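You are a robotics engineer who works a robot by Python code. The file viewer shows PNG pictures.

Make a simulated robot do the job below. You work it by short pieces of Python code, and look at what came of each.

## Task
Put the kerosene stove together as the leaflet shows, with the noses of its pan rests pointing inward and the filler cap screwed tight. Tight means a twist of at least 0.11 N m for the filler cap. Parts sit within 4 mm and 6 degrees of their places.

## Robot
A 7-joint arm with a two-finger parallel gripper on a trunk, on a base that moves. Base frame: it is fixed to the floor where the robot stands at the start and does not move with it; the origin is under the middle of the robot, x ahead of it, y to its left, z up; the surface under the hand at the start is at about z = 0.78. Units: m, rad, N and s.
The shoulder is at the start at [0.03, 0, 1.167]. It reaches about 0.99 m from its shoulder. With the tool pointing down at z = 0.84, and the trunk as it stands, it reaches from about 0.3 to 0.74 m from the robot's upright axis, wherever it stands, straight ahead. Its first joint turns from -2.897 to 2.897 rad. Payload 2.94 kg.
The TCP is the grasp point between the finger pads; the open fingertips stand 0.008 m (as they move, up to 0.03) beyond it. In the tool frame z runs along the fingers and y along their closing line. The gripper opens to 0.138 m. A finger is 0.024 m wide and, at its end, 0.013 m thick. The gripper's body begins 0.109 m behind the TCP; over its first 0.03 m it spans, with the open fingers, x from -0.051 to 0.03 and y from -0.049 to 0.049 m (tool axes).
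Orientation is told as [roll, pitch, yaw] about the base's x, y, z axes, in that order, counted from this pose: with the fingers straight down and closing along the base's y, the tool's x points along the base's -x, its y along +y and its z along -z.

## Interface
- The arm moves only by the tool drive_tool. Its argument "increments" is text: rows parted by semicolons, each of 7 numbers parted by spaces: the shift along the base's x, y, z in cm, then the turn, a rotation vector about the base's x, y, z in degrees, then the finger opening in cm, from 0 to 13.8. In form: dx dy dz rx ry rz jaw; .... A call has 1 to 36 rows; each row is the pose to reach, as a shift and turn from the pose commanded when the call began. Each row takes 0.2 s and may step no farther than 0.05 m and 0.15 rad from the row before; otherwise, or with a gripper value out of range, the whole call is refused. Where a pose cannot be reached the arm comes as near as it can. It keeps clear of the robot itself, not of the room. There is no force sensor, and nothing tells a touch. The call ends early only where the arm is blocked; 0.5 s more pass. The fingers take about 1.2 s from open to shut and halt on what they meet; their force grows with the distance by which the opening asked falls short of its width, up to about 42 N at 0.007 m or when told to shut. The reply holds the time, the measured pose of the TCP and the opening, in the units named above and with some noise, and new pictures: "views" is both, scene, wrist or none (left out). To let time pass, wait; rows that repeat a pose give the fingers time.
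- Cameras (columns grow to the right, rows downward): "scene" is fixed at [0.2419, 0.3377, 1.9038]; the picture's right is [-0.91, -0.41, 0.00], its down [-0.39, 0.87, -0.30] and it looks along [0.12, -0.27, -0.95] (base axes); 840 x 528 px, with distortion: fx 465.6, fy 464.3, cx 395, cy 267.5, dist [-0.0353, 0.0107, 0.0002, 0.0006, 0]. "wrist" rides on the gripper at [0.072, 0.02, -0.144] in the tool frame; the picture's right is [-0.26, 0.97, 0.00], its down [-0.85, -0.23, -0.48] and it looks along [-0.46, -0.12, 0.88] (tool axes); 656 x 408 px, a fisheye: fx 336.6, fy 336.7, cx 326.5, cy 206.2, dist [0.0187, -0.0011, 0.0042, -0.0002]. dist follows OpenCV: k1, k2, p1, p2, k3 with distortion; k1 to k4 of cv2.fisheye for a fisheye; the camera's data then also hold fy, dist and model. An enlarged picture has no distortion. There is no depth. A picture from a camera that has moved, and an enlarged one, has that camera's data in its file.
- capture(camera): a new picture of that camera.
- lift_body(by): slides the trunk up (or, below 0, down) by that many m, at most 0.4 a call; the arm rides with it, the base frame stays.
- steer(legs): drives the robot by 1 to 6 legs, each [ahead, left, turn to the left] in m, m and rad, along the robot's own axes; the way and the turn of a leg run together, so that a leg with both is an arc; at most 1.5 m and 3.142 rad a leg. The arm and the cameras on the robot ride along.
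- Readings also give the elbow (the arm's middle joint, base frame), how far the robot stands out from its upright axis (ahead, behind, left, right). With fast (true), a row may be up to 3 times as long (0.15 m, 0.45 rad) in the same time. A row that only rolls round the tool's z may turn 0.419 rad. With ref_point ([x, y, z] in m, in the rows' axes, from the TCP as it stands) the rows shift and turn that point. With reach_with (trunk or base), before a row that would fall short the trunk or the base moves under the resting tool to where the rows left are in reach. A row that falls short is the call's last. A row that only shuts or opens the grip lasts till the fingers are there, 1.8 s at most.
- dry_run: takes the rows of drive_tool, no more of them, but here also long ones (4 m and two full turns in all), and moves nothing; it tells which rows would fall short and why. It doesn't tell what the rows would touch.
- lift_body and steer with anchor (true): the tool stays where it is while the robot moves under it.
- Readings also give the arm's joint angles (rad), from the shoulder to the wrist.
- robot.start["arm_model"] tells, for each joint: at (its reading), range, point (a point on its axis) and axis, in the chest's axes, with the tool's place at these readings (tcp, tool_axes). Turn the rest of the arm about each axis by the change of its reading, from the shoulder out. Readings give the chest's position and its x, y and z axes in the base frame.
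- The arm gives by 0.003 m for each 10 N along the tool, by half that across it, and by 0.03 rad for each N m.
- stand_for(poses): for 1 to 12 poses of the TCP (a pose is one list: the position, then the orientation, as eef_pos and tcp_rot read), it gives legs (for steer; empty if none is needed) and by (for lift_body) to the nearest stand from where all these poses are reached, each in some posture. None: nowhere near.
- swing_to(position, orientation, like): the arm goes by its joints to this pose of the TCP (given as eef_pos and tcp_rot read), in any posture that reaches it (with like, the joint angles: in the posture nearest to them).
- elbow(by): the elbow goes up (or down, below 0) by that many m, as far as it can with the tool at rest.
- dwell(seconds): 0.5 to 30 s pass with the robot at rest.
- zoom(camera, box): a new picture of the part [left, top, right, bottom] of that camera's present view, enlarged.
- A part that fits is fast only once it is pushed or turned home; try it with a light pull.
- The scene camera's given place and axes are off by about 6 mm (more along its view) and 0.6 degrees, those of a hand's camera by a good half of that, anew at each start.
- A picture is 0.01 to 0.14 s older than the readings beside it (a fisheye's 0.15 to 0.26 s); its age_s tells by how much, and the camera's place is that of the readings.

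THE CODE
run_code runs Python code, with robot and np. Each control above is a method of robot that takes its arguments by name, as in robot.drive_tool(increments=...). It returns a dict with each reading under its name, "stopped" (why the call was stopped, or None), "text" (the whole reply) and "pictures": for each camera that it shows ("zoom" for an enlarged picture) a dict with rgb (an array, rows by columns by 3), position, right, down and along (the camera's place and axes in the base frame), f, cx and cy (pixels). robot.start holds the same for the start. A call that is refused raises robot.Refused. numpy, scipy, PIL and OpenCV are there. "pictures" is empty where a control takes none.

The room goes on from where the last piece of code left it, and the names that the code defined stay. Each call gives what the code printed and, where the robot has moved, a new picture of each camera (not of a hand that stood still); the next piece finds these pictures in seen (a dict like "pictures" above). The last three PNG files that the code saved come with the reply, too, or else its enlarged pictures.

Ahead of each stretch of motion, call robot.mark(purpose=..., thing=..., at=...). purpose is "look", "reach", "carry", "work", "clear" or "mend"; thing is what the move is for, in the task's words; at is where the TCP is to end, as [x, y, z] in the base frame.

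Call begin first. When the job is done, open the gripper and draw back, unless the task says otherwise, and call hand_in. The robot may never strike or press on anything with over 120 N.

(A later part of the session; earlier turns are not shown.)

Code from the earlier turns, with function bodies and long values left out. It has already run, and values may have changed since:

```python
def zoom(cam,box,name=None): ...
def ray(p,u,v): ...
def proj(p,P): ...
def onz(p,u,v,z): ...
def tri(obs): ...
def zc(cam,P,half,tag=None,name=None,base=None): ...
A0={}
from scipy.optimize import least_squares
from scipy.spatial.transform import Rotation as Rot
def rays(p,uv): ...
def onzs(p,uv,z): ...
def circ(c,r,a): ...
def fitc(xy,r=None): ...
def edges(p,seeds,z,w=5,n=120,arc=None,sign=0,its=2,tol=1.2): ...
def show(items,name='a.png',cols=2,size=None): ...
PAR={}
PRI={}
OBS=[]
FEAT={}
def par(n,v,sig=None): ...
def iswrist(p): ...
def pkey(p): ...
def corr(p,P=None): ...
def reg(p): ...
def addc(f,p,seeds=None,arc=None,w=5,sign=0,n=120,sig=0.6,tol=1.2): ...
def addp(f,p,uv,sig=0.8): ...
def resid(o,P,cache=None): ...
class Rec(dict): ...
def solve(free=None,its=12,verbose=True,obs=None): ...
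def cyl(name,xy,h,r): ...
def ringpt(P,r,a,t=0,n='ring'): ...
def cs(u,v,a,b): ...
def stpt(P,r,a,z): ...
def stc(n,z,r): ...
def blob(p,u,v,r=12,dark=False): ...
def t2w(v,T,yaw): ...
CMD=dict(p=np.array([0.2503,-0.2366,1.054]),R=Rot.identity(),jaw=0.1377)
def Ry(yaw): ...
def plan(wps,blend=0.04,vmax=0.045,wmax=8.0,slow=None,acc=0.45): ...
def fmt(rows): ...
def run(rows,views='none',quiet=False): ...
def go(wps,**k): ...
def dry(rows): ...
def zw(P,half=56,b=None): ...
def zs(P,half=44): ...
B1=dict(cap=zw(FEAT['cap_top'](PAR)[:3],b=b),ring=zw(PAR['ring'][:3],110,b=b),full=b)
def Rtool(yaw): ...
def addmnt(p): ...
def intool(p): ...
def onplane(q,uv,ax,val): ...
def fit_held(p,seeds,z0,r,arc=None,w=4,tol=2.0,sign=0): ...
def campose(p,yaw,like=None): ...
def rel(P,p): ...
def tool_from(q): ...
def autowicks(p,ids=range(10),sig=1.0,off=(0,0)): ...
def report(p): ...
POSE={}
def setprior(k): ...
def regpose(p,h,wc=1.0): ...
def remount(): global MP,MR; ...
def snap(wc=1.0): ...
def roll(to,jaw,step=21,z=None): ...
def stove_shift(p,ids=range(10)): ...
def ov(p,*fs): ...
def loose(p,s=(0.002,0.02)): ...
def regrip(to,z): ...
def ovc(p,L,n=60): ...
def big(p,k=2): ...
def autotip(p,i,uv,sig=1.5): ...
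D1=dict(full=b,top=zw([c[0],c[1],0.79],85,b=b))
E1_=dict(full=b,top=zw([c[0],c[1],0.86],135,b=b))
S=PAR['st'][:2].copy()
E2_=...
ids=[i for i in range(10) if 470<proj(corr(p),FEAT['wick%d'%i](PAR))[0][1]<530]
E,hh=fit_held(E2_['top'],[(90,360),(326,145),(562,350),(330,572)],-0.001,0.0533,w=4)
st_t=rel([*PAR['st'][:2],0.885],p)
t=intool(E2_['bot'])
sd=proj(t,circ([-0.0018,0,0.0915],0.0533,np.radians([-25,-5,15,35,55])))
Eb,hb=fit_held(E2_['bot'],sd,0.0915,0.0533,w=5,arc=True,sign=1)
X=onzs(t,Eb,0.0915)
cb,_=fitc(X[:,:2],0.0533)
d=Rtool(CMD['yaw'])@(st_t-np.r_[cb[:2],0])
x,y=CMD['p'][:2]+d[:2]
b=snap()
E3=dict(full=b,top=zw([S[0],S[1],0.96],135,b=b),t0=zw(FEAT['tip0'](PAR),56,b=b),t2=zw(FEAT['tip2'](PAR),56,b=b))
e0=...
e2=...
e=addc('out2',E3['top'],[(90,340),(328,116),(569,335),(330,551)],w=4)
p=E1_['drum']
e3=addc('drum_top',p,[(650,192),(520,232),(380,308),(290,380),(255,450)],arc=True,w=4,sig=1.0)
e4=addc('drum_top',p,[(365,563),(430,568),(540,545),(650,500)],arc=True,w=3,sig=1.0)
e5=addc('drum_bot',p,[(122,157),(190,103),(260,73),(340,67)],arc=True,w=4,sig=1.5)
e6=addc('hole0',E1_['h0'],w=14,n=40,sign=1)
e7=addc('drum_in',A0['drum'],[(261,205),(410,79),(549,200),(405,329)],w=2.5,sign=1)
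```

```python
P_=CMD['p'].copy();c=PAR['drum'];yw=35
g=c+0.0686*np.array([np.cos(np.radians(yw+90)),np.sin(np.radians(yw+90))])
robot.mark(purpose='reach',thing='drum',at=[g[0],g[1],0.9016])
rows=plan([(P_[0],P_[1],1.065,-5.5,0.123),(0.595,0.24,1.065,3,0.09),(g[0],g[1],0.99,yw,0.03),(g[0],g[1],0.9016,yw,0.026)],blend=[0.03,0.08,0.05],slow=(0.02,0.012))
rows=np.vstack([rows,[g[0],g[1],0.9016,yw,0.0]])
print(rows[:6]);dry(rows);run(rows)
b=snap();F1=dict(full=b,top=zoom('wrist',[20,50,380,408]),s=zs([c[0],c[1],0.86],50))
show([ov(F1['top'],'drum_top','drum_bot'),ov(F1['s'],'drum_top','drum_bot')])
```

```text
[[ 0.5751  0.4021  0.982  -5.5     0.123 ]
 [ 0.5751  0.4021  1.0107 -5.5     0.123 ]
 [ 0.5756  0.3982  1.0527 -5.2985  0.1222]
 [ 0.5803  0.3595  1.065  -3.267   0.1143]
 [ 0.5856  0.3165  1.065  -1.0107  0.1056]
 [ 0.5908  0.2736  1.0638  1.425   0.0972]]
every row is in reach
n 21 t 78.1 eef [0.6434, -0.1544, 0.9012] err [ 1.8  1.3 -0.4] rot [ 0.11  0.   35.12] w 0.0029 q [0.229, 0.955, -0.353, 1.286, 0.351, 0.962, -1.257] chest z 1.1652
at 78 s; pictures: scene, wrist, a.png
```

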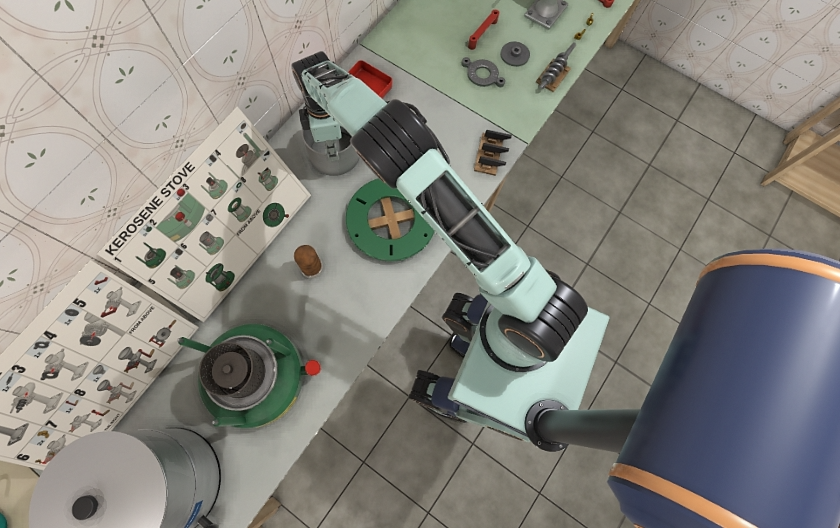

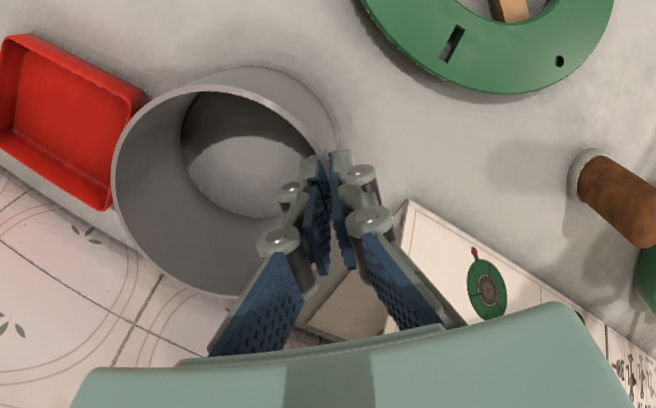

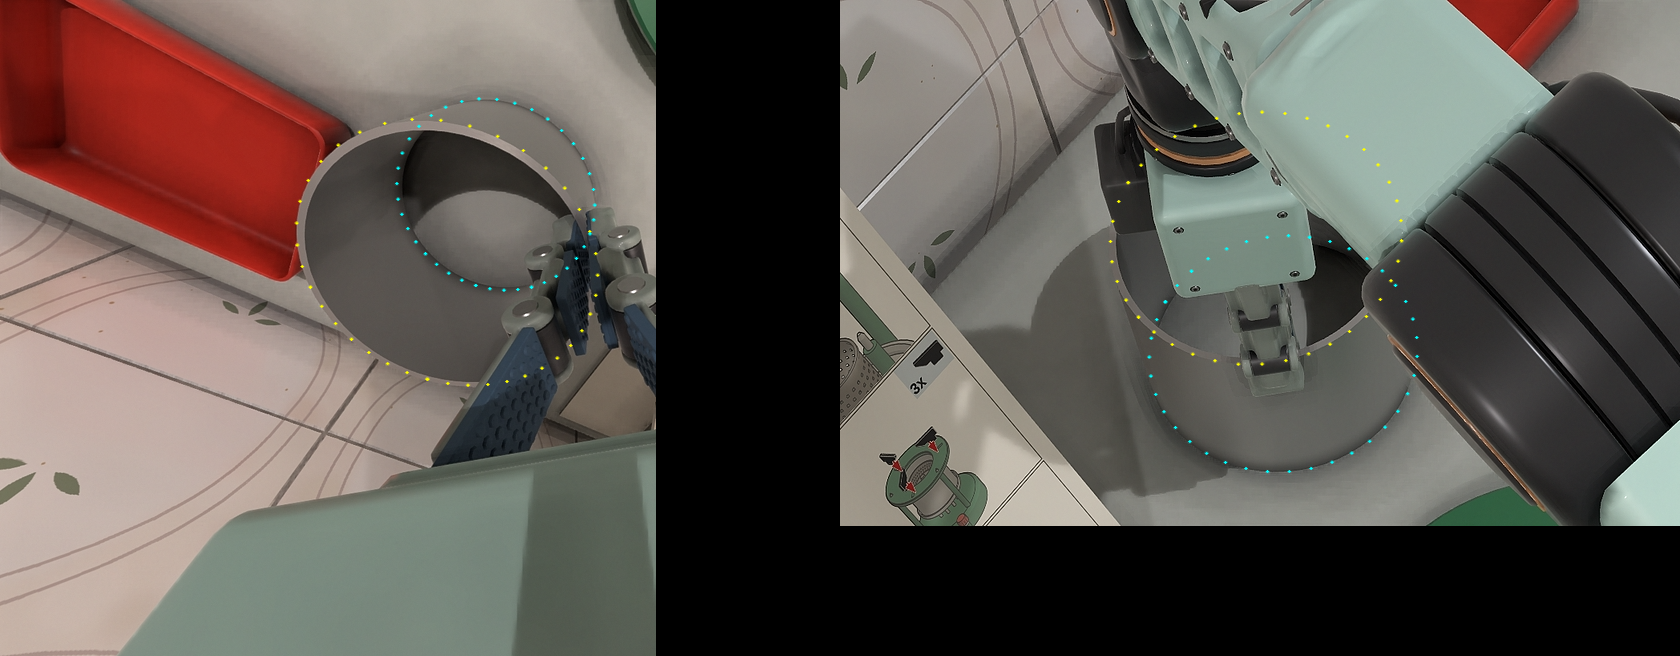

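```python
F1['d']=zoom('wrist',[100,55,345,305]);F1['h1']=zw(FEAT['hole1'](PAR)[:3],56,b=b);F1['s0']=zw(FEAT['slot0_2'](PAR),56,b=b)
robot.mark(purpose='carry',thing='drum',at=[0.507,0.408,1.005])
P_=CMD['p'].copy()
go([(P_[0],P_[1],0.96,yw,0.0)],vmax=0.025)
b=snap();F2=dict(full=b,d=zoom('wrist',[100,55,345,305]))
def ovt(p,L,n=50):
    t=intool(p);a=np.linspace(0,6.28,n);return (p,[proj(t,circ(c[:3],c[3],a)) for c in L])
L=[(0,-0.0686,0.018,0.0709),(0,-0.0686,0.124,0.0709),(0,-0.0686,0.124,0.0674)]
show([ovt(F1['d'],L),ovt(F2['d'],L)])
```

```text
n 5 t 79.4 eef [0.6428, -0.1552, 0.9586] err [ 1.2  0.5 -1.4] rot [ 0.17 -0.06 35.07] w 0.0029 q [0.225, 0.869, -0.365, 1.265, 0.318, 1.066, -1.237] chest z 1.1652
at 79 s; pictures: scene, wrist, a.png
```

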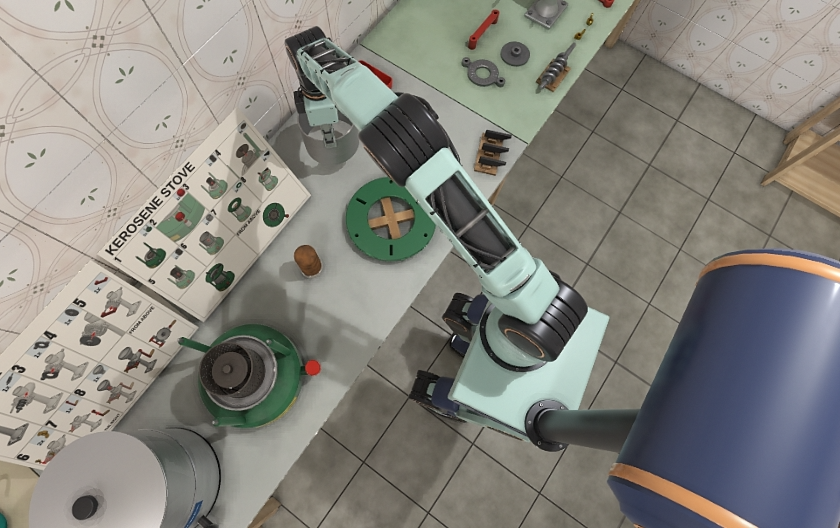

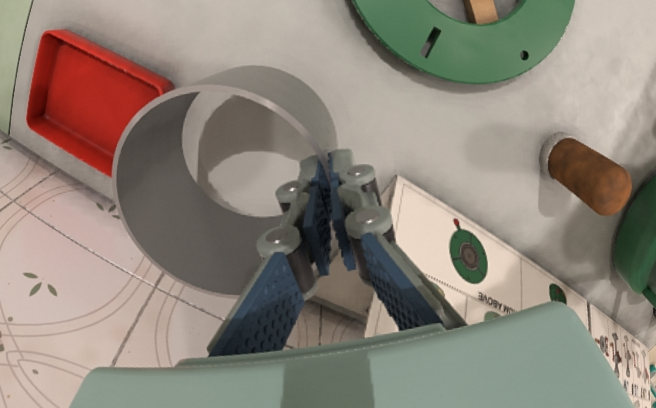

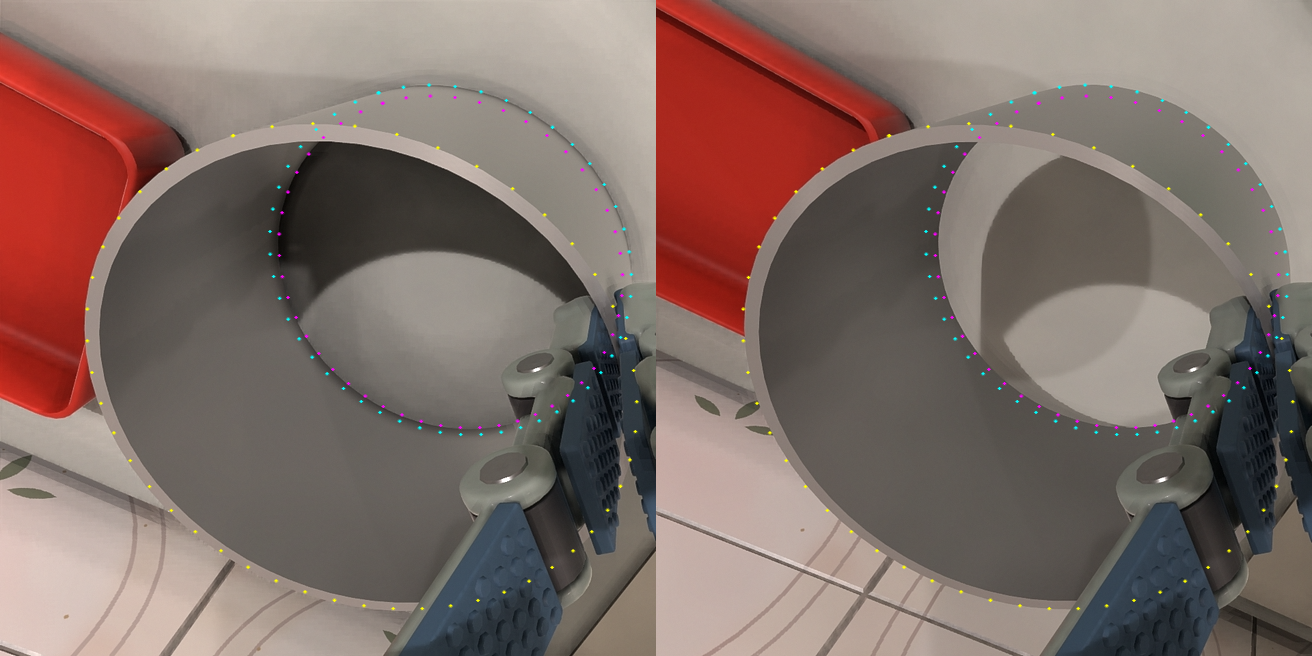

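```python
def fit_tilt(p,parts,x0):
    """parts: list of (E, r, dz along the axis); x0=(cx,cy,cz). returns centre at dz=0 and tilt"""
    t=intool(p)
    def f(x):
        R=Rot.from_rotvec([x[3],x[4],0]).as_matrix();out=[]
        for E,r,dz in parts:
            o=R.T@(t['position']-x[:3]);d=rays(t,E)@R;X=o+d*((dz-o[2])/d[:,2])[:,None];out.append((np.hypot(X[:,0],X[:,1])-r)*1000)
        return np.concatenate(out)
    s=least_squares(f,[*x0,0,0],loss='cauchy',f_scale=0.2,x_scale=0.001)
    return s.x,f(s.x).std()
def drumfit(p,x0=(0,-0.0686,0.018),w=6,arcs=((-30,-200),(-40,-170),(20,80))):
    t=intool(p);parts=[]
    def ar(r,dz,a0,a1,sign=0):
        sd=proj(t,circ([x0[0],x0[1],x0[2]+dz],r,np.radians(np.linspace(a0,a1,7))));E,_,_=edges(t,sd,x0[2]+dz,w=w,arc=True,tol=2.0,sign=sign);parts.append((E,r,dz))
    ar(0.0709,0,*arcs[0]);ar(0.0674,0,*arcs[0]);
    if arcs[1]: ar(0.0674,0.106,*arcs[1])
    if arcs[2]: ar(0.0709,0.106,*arcs[2])
    x,sd=fit_tilt(p,parts,x0);bot=x[:3]+Rot.from_rotvec([x[3],x[4],0]).as_matrix()@[0,0,0.106]
    print('top',x[:3],'tilt deg',np.degrees(x[3:]),'bottom',bot,'sd %.2f'%sd);return x,bot,[q[0] for q in parts]
xd,bot,Es=drumfit(F2['d'],x0=(0,-0.068,0.0185),w=4,arcs=((-20,-170),(-60,-190),(-5,60)))
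show([(F2['d'],Es)])
S=PAR['st'][:2].copy();T_=S-(Rtool(84.5)@bot)[:2];print(T_)
rows=plan([(0.635,-0.15,1.04,37,0),(0.56,0.12,1.165,65,0),(T_[0],T_[1],1.165,84.5,0),(T_[0],T_[1],1.027,84.5,0)],blend=[0.05,0.1,0.03],slow=(0.012,0.008),vmax=0.04,acc=0.35)
print(rows[-10:]);dry(rows)
```

```text
top [-0.0002 -0.0687  0.0179] tilt deg [-0.6305 -0.0132] bottom [-0.0002 -0.0675  0.1239] sd 0.08
[0.5086 0.4081]
[[ 0.532   0.2771  1.165  75.6344  0.    ]
 [ 0.5251  0.3159  1.165  78.2574  0.    ]
 [ 0.5182  0.3546  1.165  80.8804  0.    ]
 [ 0.5113  0.3931  1.1625 83.484   0.    ]
 [ 0.5086  0.4081  1.1293 84.5     0.    ]
 [ 0.5086  0.4081  1.09   84.5     0.    ]
 [ 0.5086  0.4081  1.0588 84.5     0.    ]
 [ 0.5086  0.4081  1.0411 84.5     0.    ]
 [ 0.5086  0.4081  1.0329 84.5     0.    ]
 [ 0.5086  0.4081  1.027  84.5     0.    ]]
every row is in reach
at 79 s; pictures: scene, wrist, a.png
```

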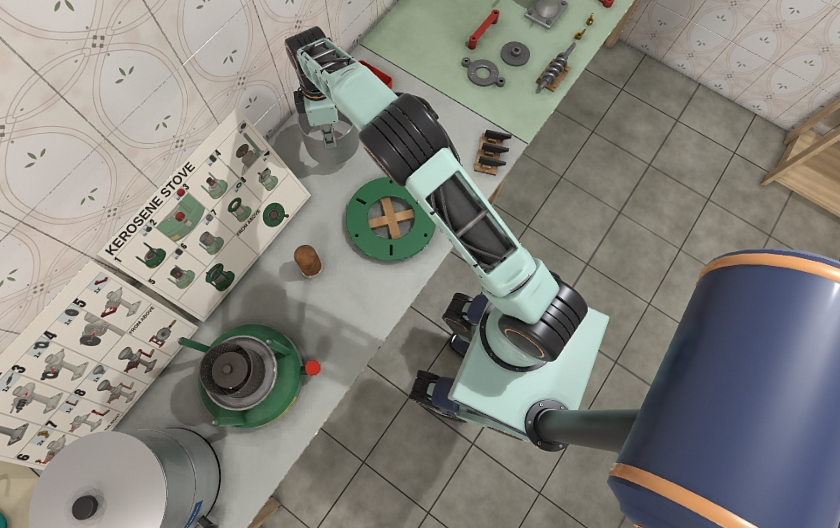

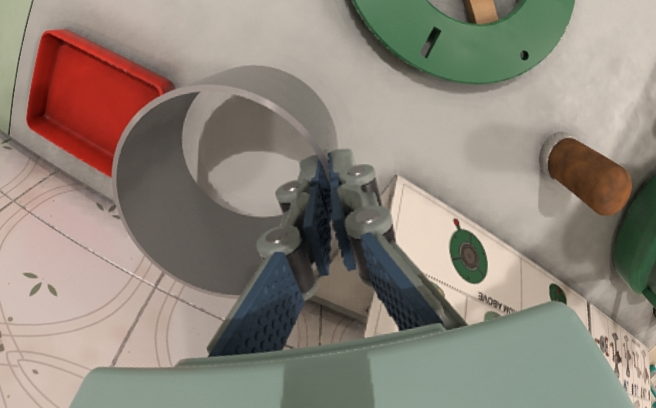

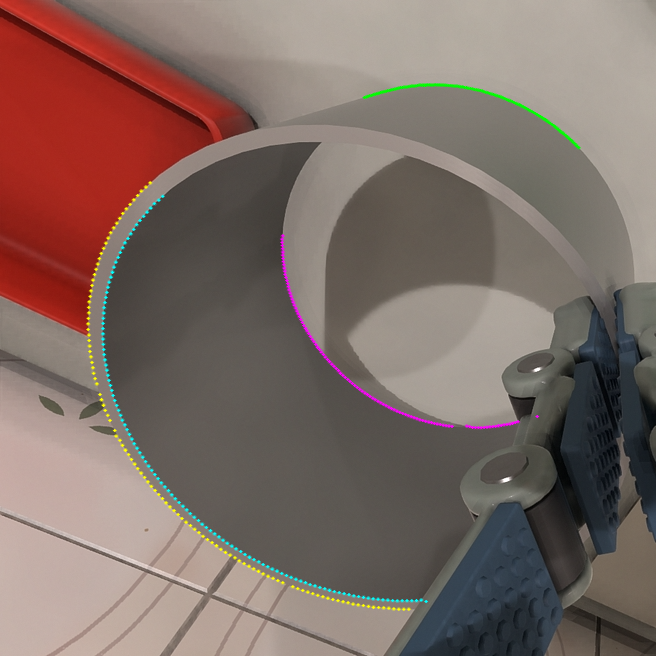

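```python
run(rows)
b=snap();F3=dict(full=b,d=zoom('wrist',[100,55,345,305]),t0=zw(FEAT['tip0'](PAR),56,b=b),t2=zw(FEAT['tip2'](PAR),56,b=b),t1=zw(FEAT['tip1'](PAR),56,b=b),s=zs([S[0],S[1],0.93],56))
xd,bot,Es=drumfit(F3['d'],x0=(0,-0.068,0.0185),w=4,arcs=((-20,-170),None,(-5,60)))
show([(F3['d'],Es),ov(F3['t0'],'tip0','sho0'),ov(F3['t2'],'tip2','sho2'),ov(F3['t1'],'tip1','sho1')])
```

```text
n 24 t 84.5 eef [0.5092, 0.409, 1.0275] err [0.6 0.9 0.5] rot [ 0.29  0.   84.63] w 0.0029 q [-0.642, 0.522, -0.014, 1.63, 0.012, 0.991, -0.853] chest z 1.1666
top [-0.0001 -0.0685  0.0183] tilt deg [-0.91   -0.0056] bottom [-0.0001 -0.0668  0.1243] sd 0.08
at 85 s; pictures: scene, wrist, a.png
```

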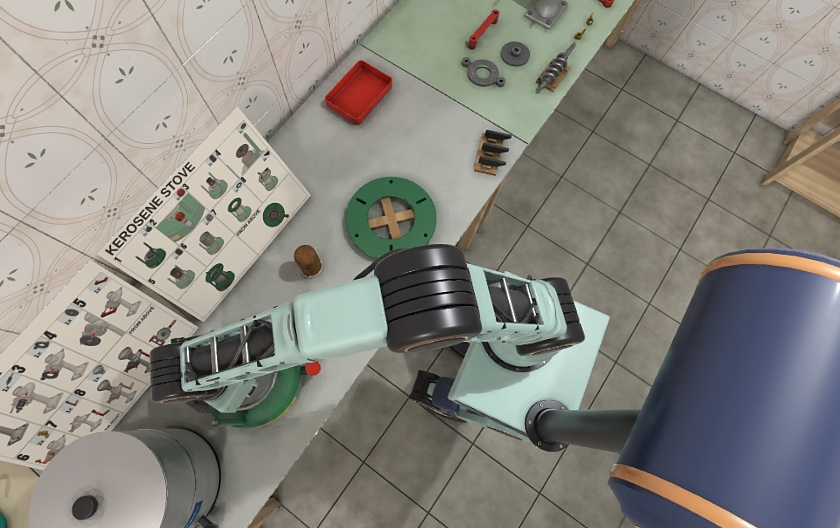

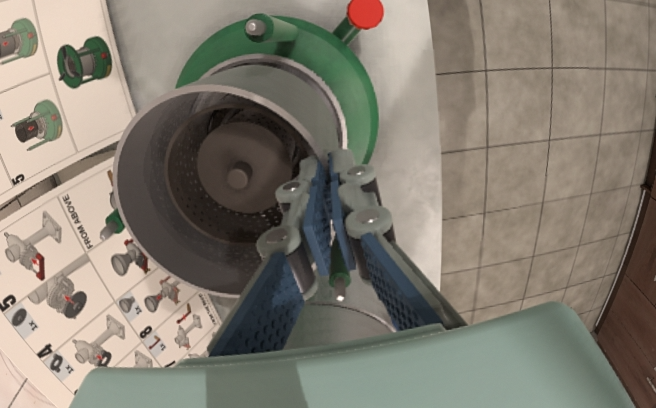

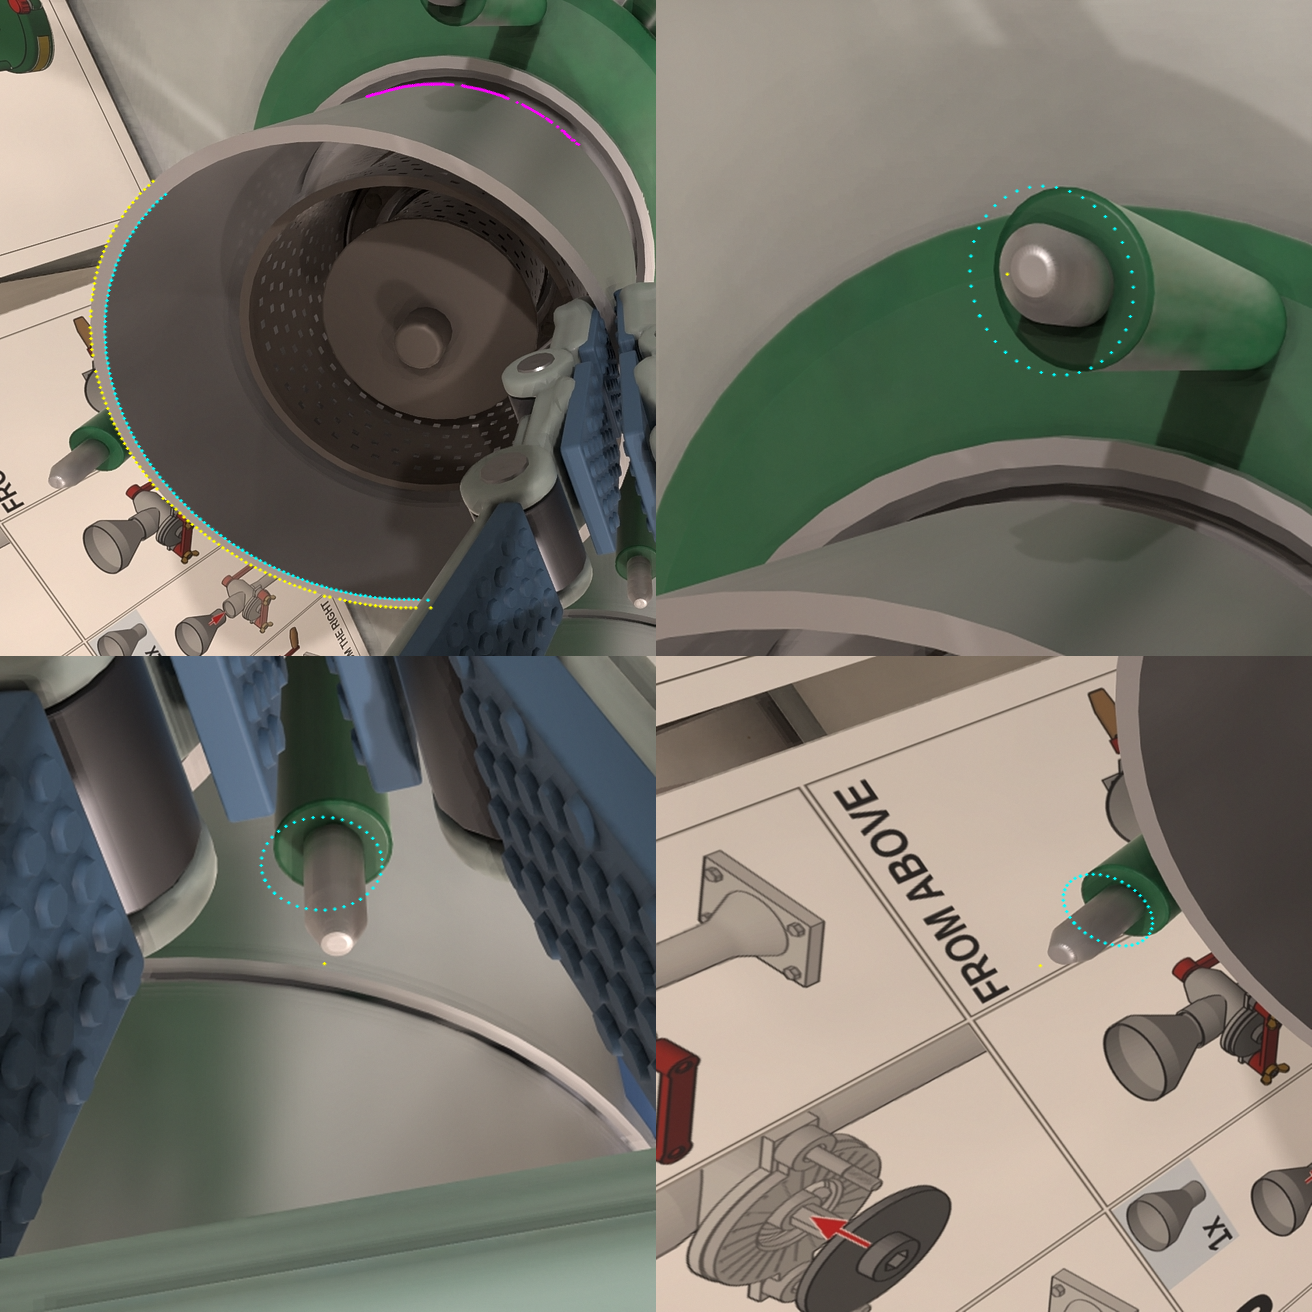

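```python
def looser(p,s=(0.001,0.001,0.002,0.003,0.003,0.003)):
    k=pkey(p);POSE.pop(k,None);PRI[k]=(PRI[k][0],np.array(s))
looser(F3['full'])
addp('tip0',F3['t0'],(377,268),1.5);addp('tip2',F3['t2'],(337,287),1.5);addp('tip1',F3['t1'],(405,299),1.5)
e0=addc('sho0',F3['t0'],[(340,270),(360,208),(410,187),(475,220),(498,290),(470,355),(420,372),(360,340)],arc=True,w=4,sig=1.2,tol=2)
e2=addc('sho2',F3['t2'],[(300,225),(274,190),(295,152),(335,143),(380,160),(391,195),(370,226)],arc=True,w=4,sig=1.2,tol=2)
e3=addc('lid2',F3['d'],w=12,arc=(-20,130),n=60);OBS.pop()
solve(verbose=['st']);P_,R_=report(F3['d'])
st_t=rel([*PAR['st'][:2],0.903],F3['d']);print(st_t)
d=R_@(st_t-bot);print(d)
show([(F3['t0'],[e0]),(F3['t2'],[e2]),ov(F3['d'],'lid2','out2','tray_o')],cols=3)
```

```text
sho0 120 [0.5156 0.3211 0.0079] sd 0.03
sho2 106 [0.532  0.4905 0.0078] sd 0.09
lid2 42 [0.5742 0.4028 0.0357] sd 0.09
st [ 0.5758  0.4018 -2.1908] +- [0.2 0.2 0.7]
bad [(7, 'knob_top', 2.4), (108, 'tip0', 2.2)]
tool [0.5101 0.4081 1.0303] minus cmd [ 1.49 -0.    3.25] rot err deg [-0.03  0.16  0.08]
[ 0.     -0.0663  0.1271]
[-0.0006 -0.0001 -0.0028]
at 85 s; pictures: a.png
```

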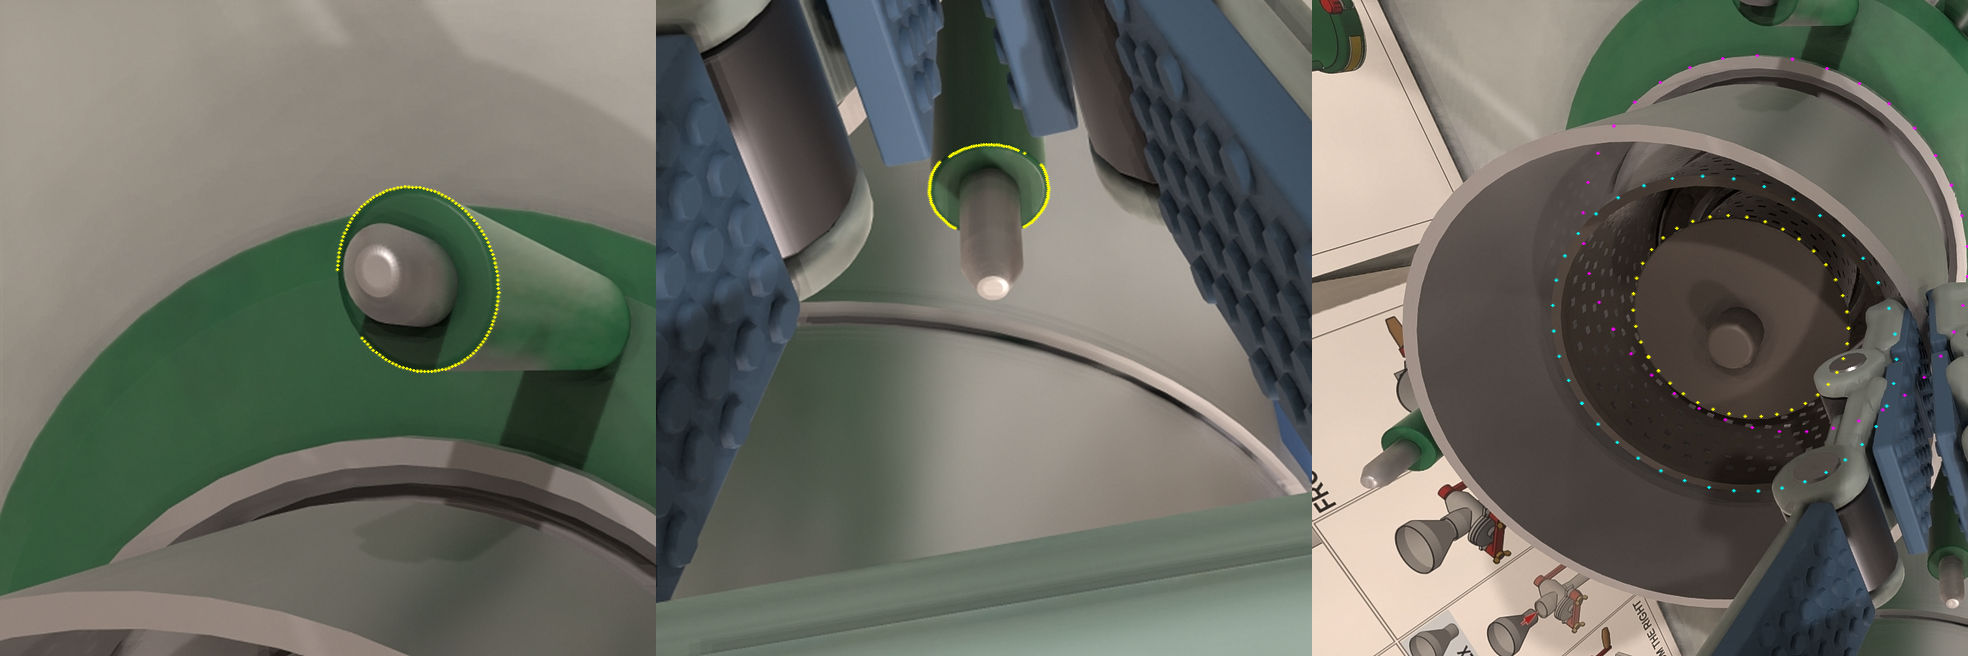

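```python
x,y=CMD['p'][:2]+[-0.0008,-0.0001]
robot.mark(purpose='carry',thing='drum',at=[x,y,1.005])
go([(x,y,1.005,84.5,0.0)],vmax=0.007)
robot.mark(purpose='clear',thing='drum',at=[x,y,1.012])
run([[x,y,1.006,84.5,0.012],[x,y,1.008,84.5,0.016],[x,y,1.012,84.5,0.018]])
b=snap();looser(b);F4=dict(full=b,d=zoom('wrist',[100,45,345,295]),t0=zw(FEAT['tip0'](PAR),56,b=b),t2=zw(FEAT['tip2'](PAR),56,b=b),t1=zw(FEAT['tip1'](PAR),56,b=b))
par('dr2',[S[0],S[1],0.9872]);FEAT['dr2']=lambda P:np.r_[P['dr2'],P['drum_hr'][1]]
show([ov(F4['d'],'dr2','out2','lid2'),ov(F4['t0'],'tip0','sho0'),ov(F4['t2'],'tip2','sho2'),ov(F4['t1'],'tip1','sho1')])
```

```text
n 6 t 86.1 eef [0.5079, 0.4093, 1.0048] err [ 0.1  1.3 -0.2] rot [ 0.06 -0.06 84.63] w 0.0029 q [-0.668, 0.548, -0.047, 1.656, 0.03, 0.937, -0.864] chest z 1.1662
n 3 t 87.3 eef [0.509, 0.4078, 1.0122] err [ 1.2 -0.2  0.2] rot [ 0.06 -0.06 84.63] w 0.018 q [-0.667, 0.538, -0.045, 1.649, 0.028, 0.955, -0.864] chest z 1.1662
at 87 s; pictures: scene, wrist, a.png
```

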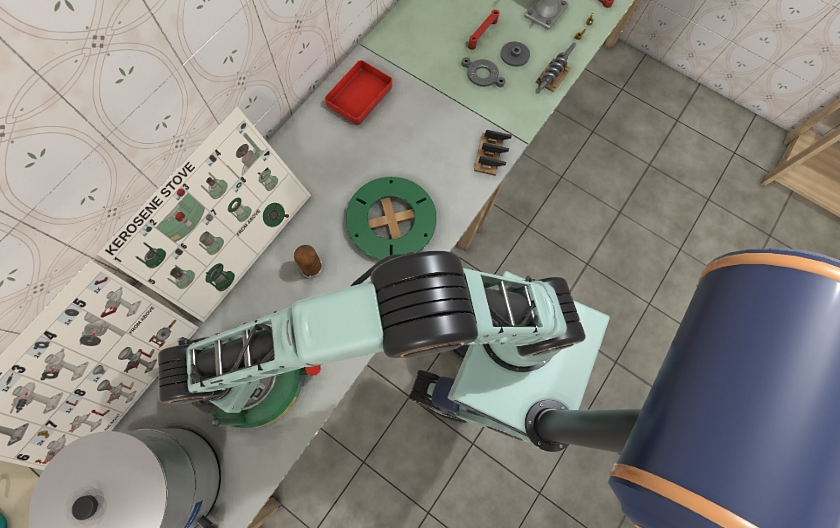

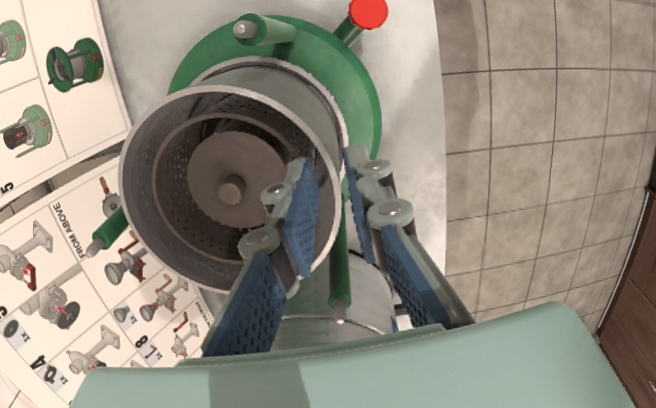

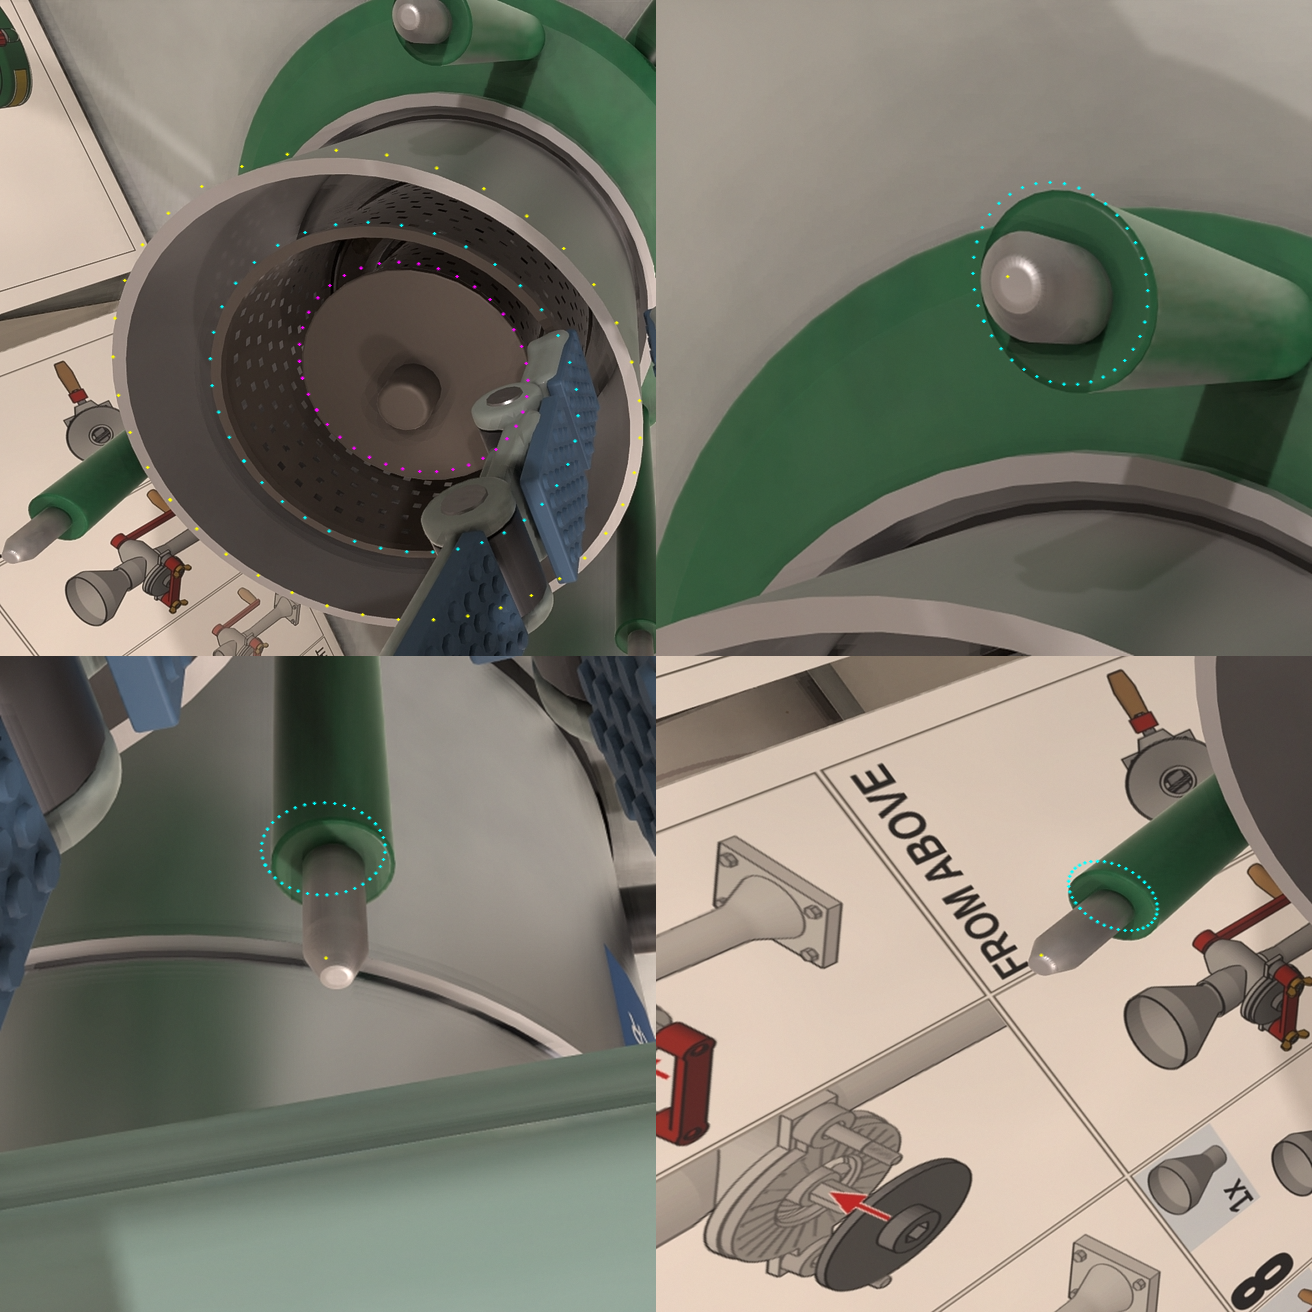

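```python
addp('tip0',F4['t0'],(360,286),1.5);addp('tip2',F4['t2'],(337,320),1.5);addp('tip1',F4['t1'],(387,308),1.5)
e=addc('dr2',F4['d'],[(385,622),(250,575),(140,460),(113,340),(160,225),(320,158),(480,195),(600,295),(643,420)],arc=True,w=4)
e2=addc('out2',F4['d'],[(430,557),(300,520),(213,385),(260,262),(370,226),(480,255)],arc=True,w=3)
addc('hole1',F1['h1'],w=14,n=40,sign=1)
solve(verbose=['st','dr2','out2','ring'])
def ovr(p,L,n=70):
    q=corr(p);a=np.linspace(0,6.28,n);c=PAR['ring']
    return (p,[proj(q,circ([c[0],c[1],c[2]+dz],rr,a)) for rr,dz in L])
L=[(0.114,0),(0.117,-0.003),(0.117,-0.012),(0.062,0),(0.060,-0.012)]
show([ovr(big(D1['ring']),L)],'a.png');show([ovr(big(A0['ring']),L)],'b.png');show([(F4['d'],[e,e2]),ovr(F1['s0'],L,200),ovr(B1['ring'],L),ovr(D1['s1'],L,200)],'c.png')
```

```text
dr2 113 [0.5768 0.4041 0.0718] sd 0.05
out2 118 [0.5767 0.4045 0.0538] sd 0.07
hole1 40 [ 0.5107 -0.0095  0.0049] sd 0.02
ring [ 0.4543 -0.093   0.8057 -1.1265] +- [0.2 0.3 2.2 0.8]
st [ 0.5757  0.4018 -2.1906] +- [0.2 0.2 0.7]
out2 [0.5765 0.4027 0.9732] +- [0.2 0.2 2.2]
dr2 [0.5765 0.4021 0.9874] +- [0.3 0.3 2.3]
bad [(7, 'knob_top', 2.4), (108, 'tip0', 2.3)]
at 87 s; pictures: a.png, b.png, c.png
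```

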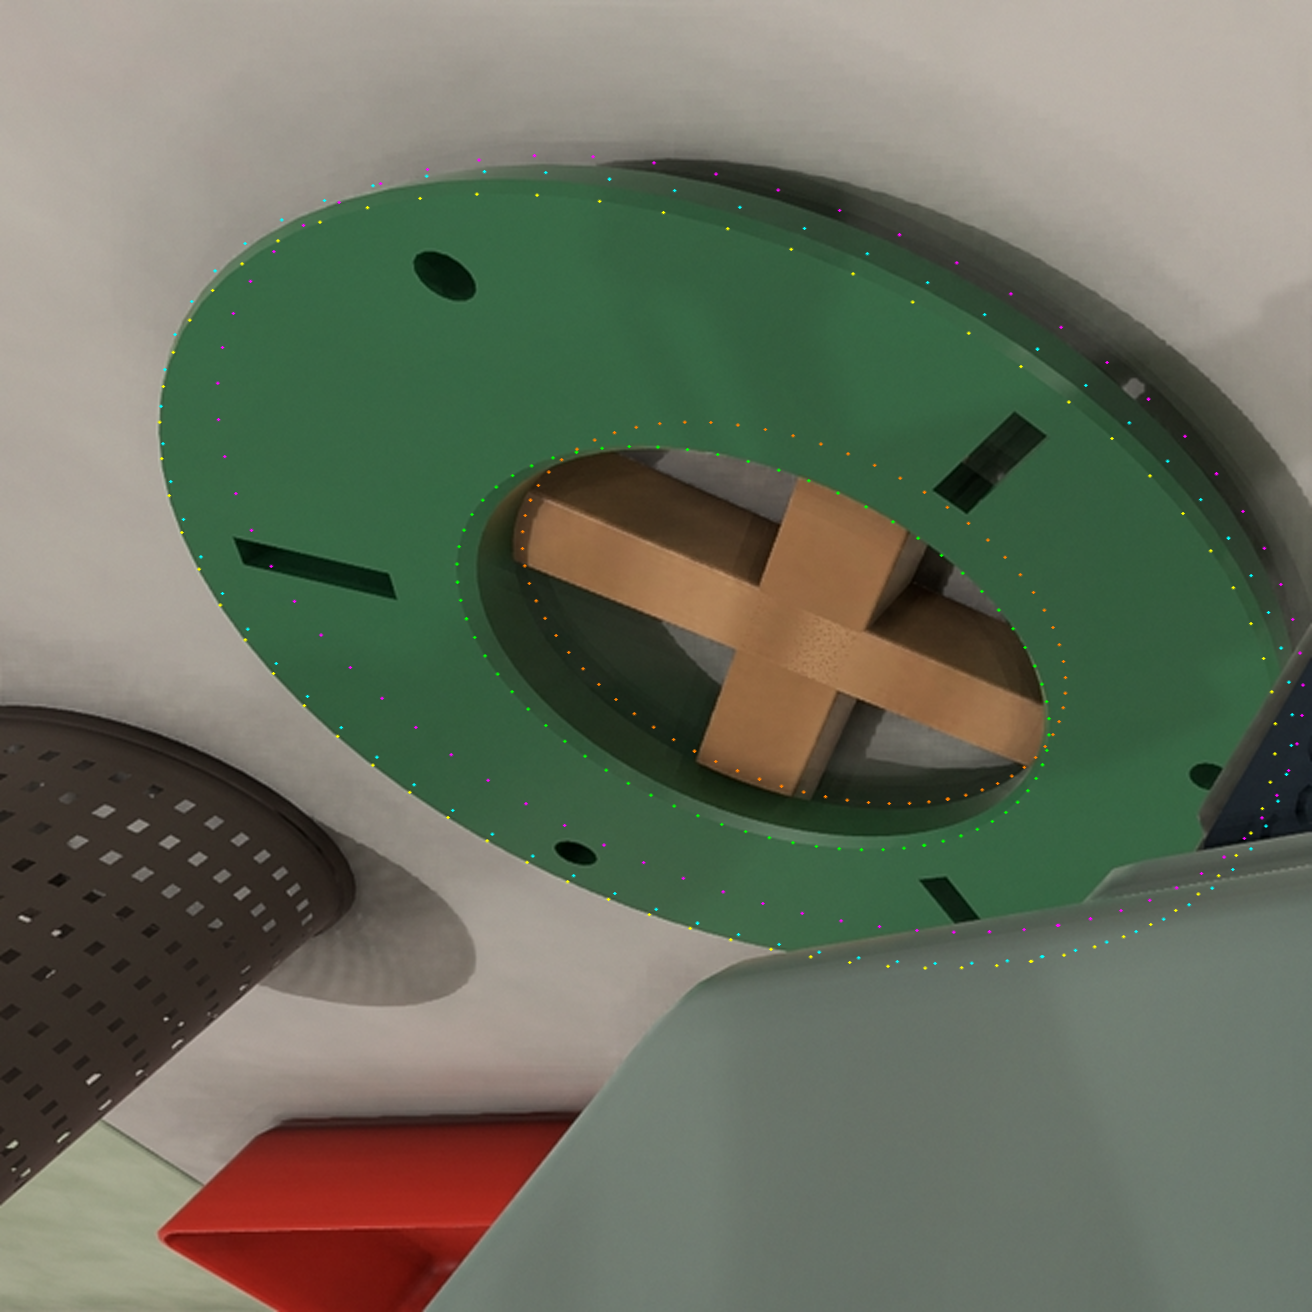

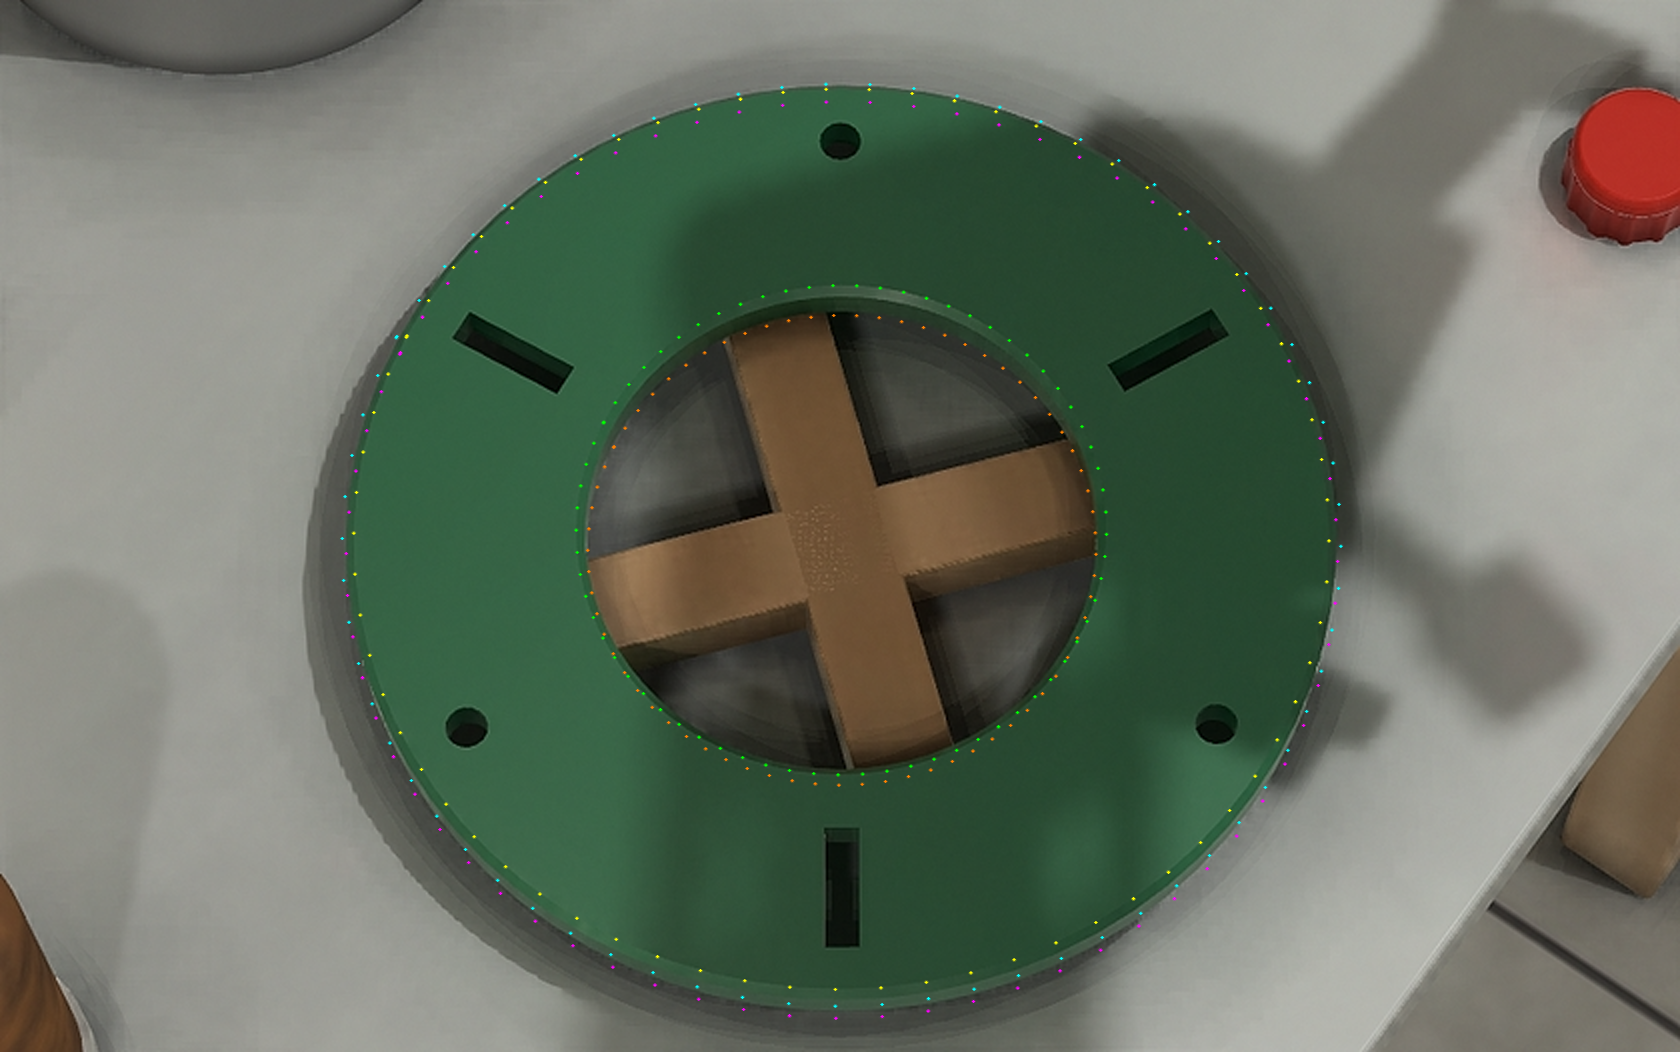

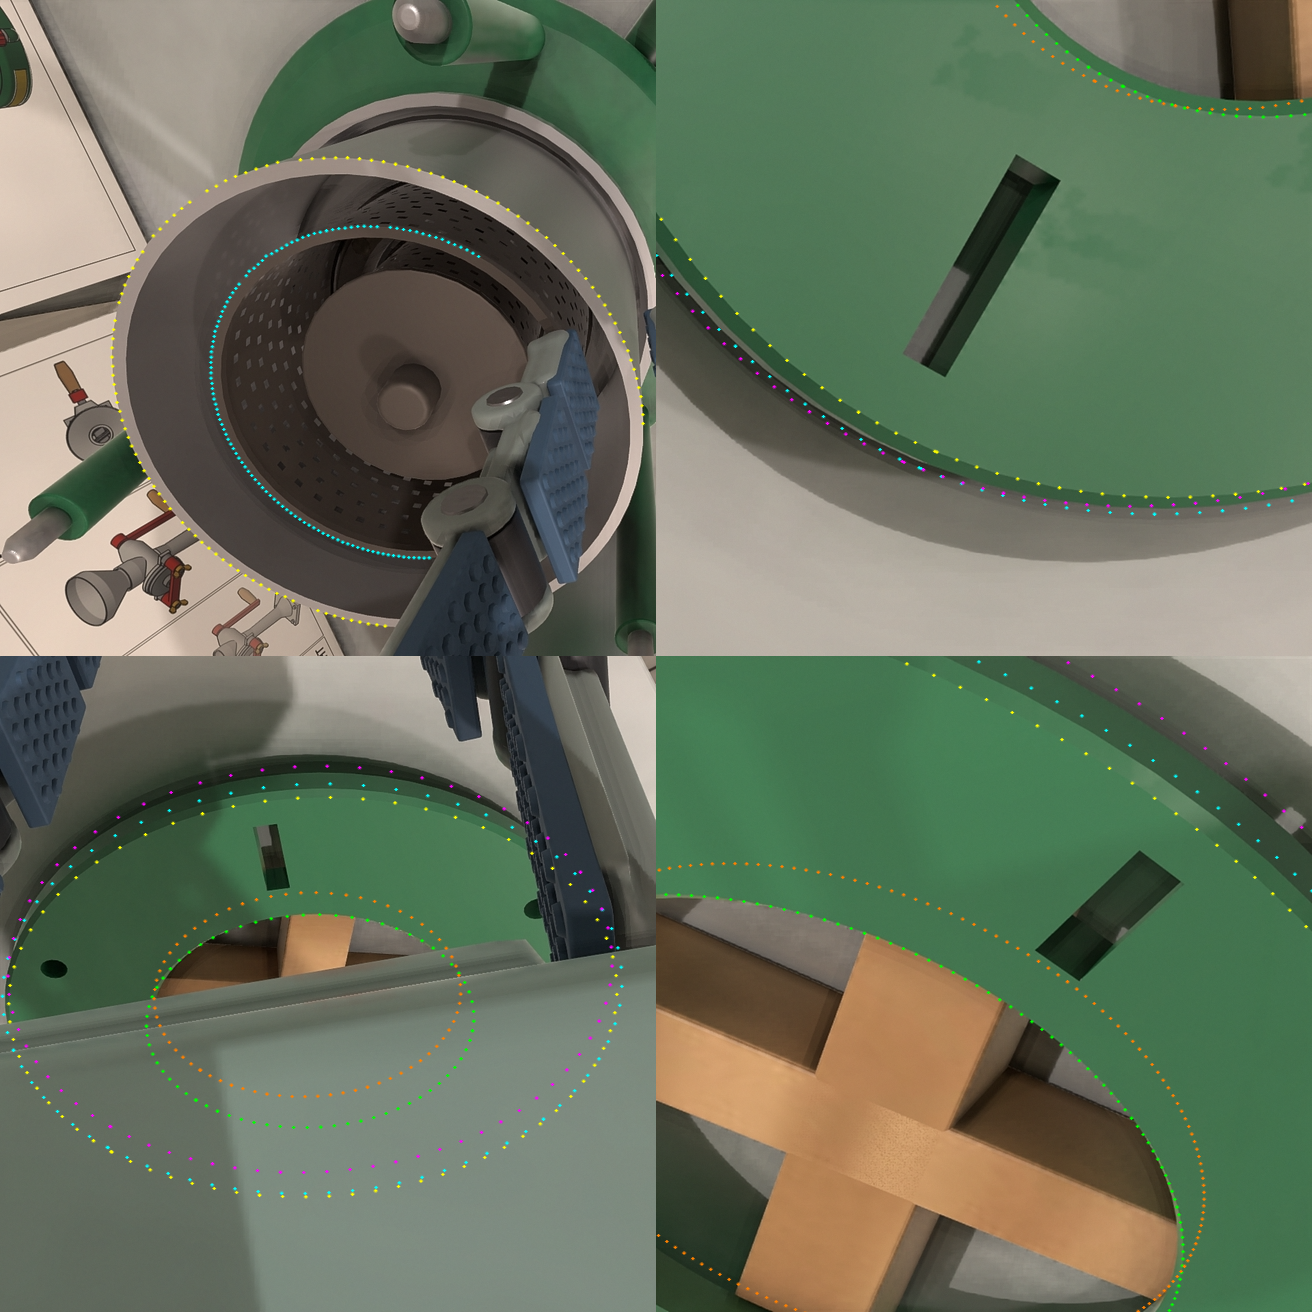

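```python
q=corr(A0['ring']);X=onzs(q,np.array([(780,325),(900,755),(605,600),(1080,485)])/2,0.7957)-PAR['ring'][:3]
print('cross arms',np.degrees(np.arctan2(X[:,1],X[:,0])))
c=PAR['ring'];az=c[3]+4*np.pi/3;yw=np.degrees(az)-90;print(np.degrees(az),yw)
g=c[:2]+0.0874*np.array([np.cos(az),np.sin(az)]);P_=CMD['p'].copy()
robot.mark(purpose='reach',thing='top ring',at=[g[0],g[1],0.819])
rows=plan([(P_[0],P_[1],1.065,84.5,0.018),(0.455,0.25,1.06,84.5,0.04),(g[0],g[1],0.92,yw,0.076),(g[0],g[1],0.819,yw,0.076)],blend=[0.025,0.08,0.06],slow=(0.02,0.014))
rows=np.vstack([rows,[g[0],g[1],0.819,yw,0.04]])
print(rows[:7]);dry(rows)
assert np.all(np.abs((np.degrees(np.arctan2(X[:,1],X[:,0]))-np.degrees(az))%90-45)<8)
run(rows)
b=snap();G1=dict(full=b,a=zoom('wrist',[0,0,400,408]),s=zs([c[0]-0.03,c[1],0.81],56))
HS=['hole0','hole1','hole2']+['slot%d_%d'%(i,j) for i in range(3) for j in range(4)]
show([ov(G1['a'],*HS),ov(G1['s'],*HS)])
```

```text
cross arms [ -50.1067  129.798    40.0174 -140.203 ]
175.4575258250295 85.4575258250295
[[ 0.5078  0.408   1.0225 84.5     0.018 ]
 [ 0.5071  0.4059  1.0526 84.5     0.0183]
 [ 0.4946  0.3685  1.0637 84.5     0.0235]
 [ 0.4805  0.3263  1.0624 84.5     0.0294]
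 [ 0.4668  0.2841  1.0589 84.5158  0.0351]
 [ 0.454   0.2422  1.0511 84.5642  0.0404]
 [ 0.4424  0.2011  1.0389 84.645   0.0452]]
every row is in reach
n 19 t 92.0 eef [0.368, -0.0855, 0.8182] err [ 0.9  0.6 -0.8] rot [ 0.    0.06 85.2 ] w 0.0561 q [0.504, 0.66, -0.094, 2.332, 0.361, 0.164, -2.424] chest z 1.166
at 92 s; pictures: scene, wrist, a.png
```

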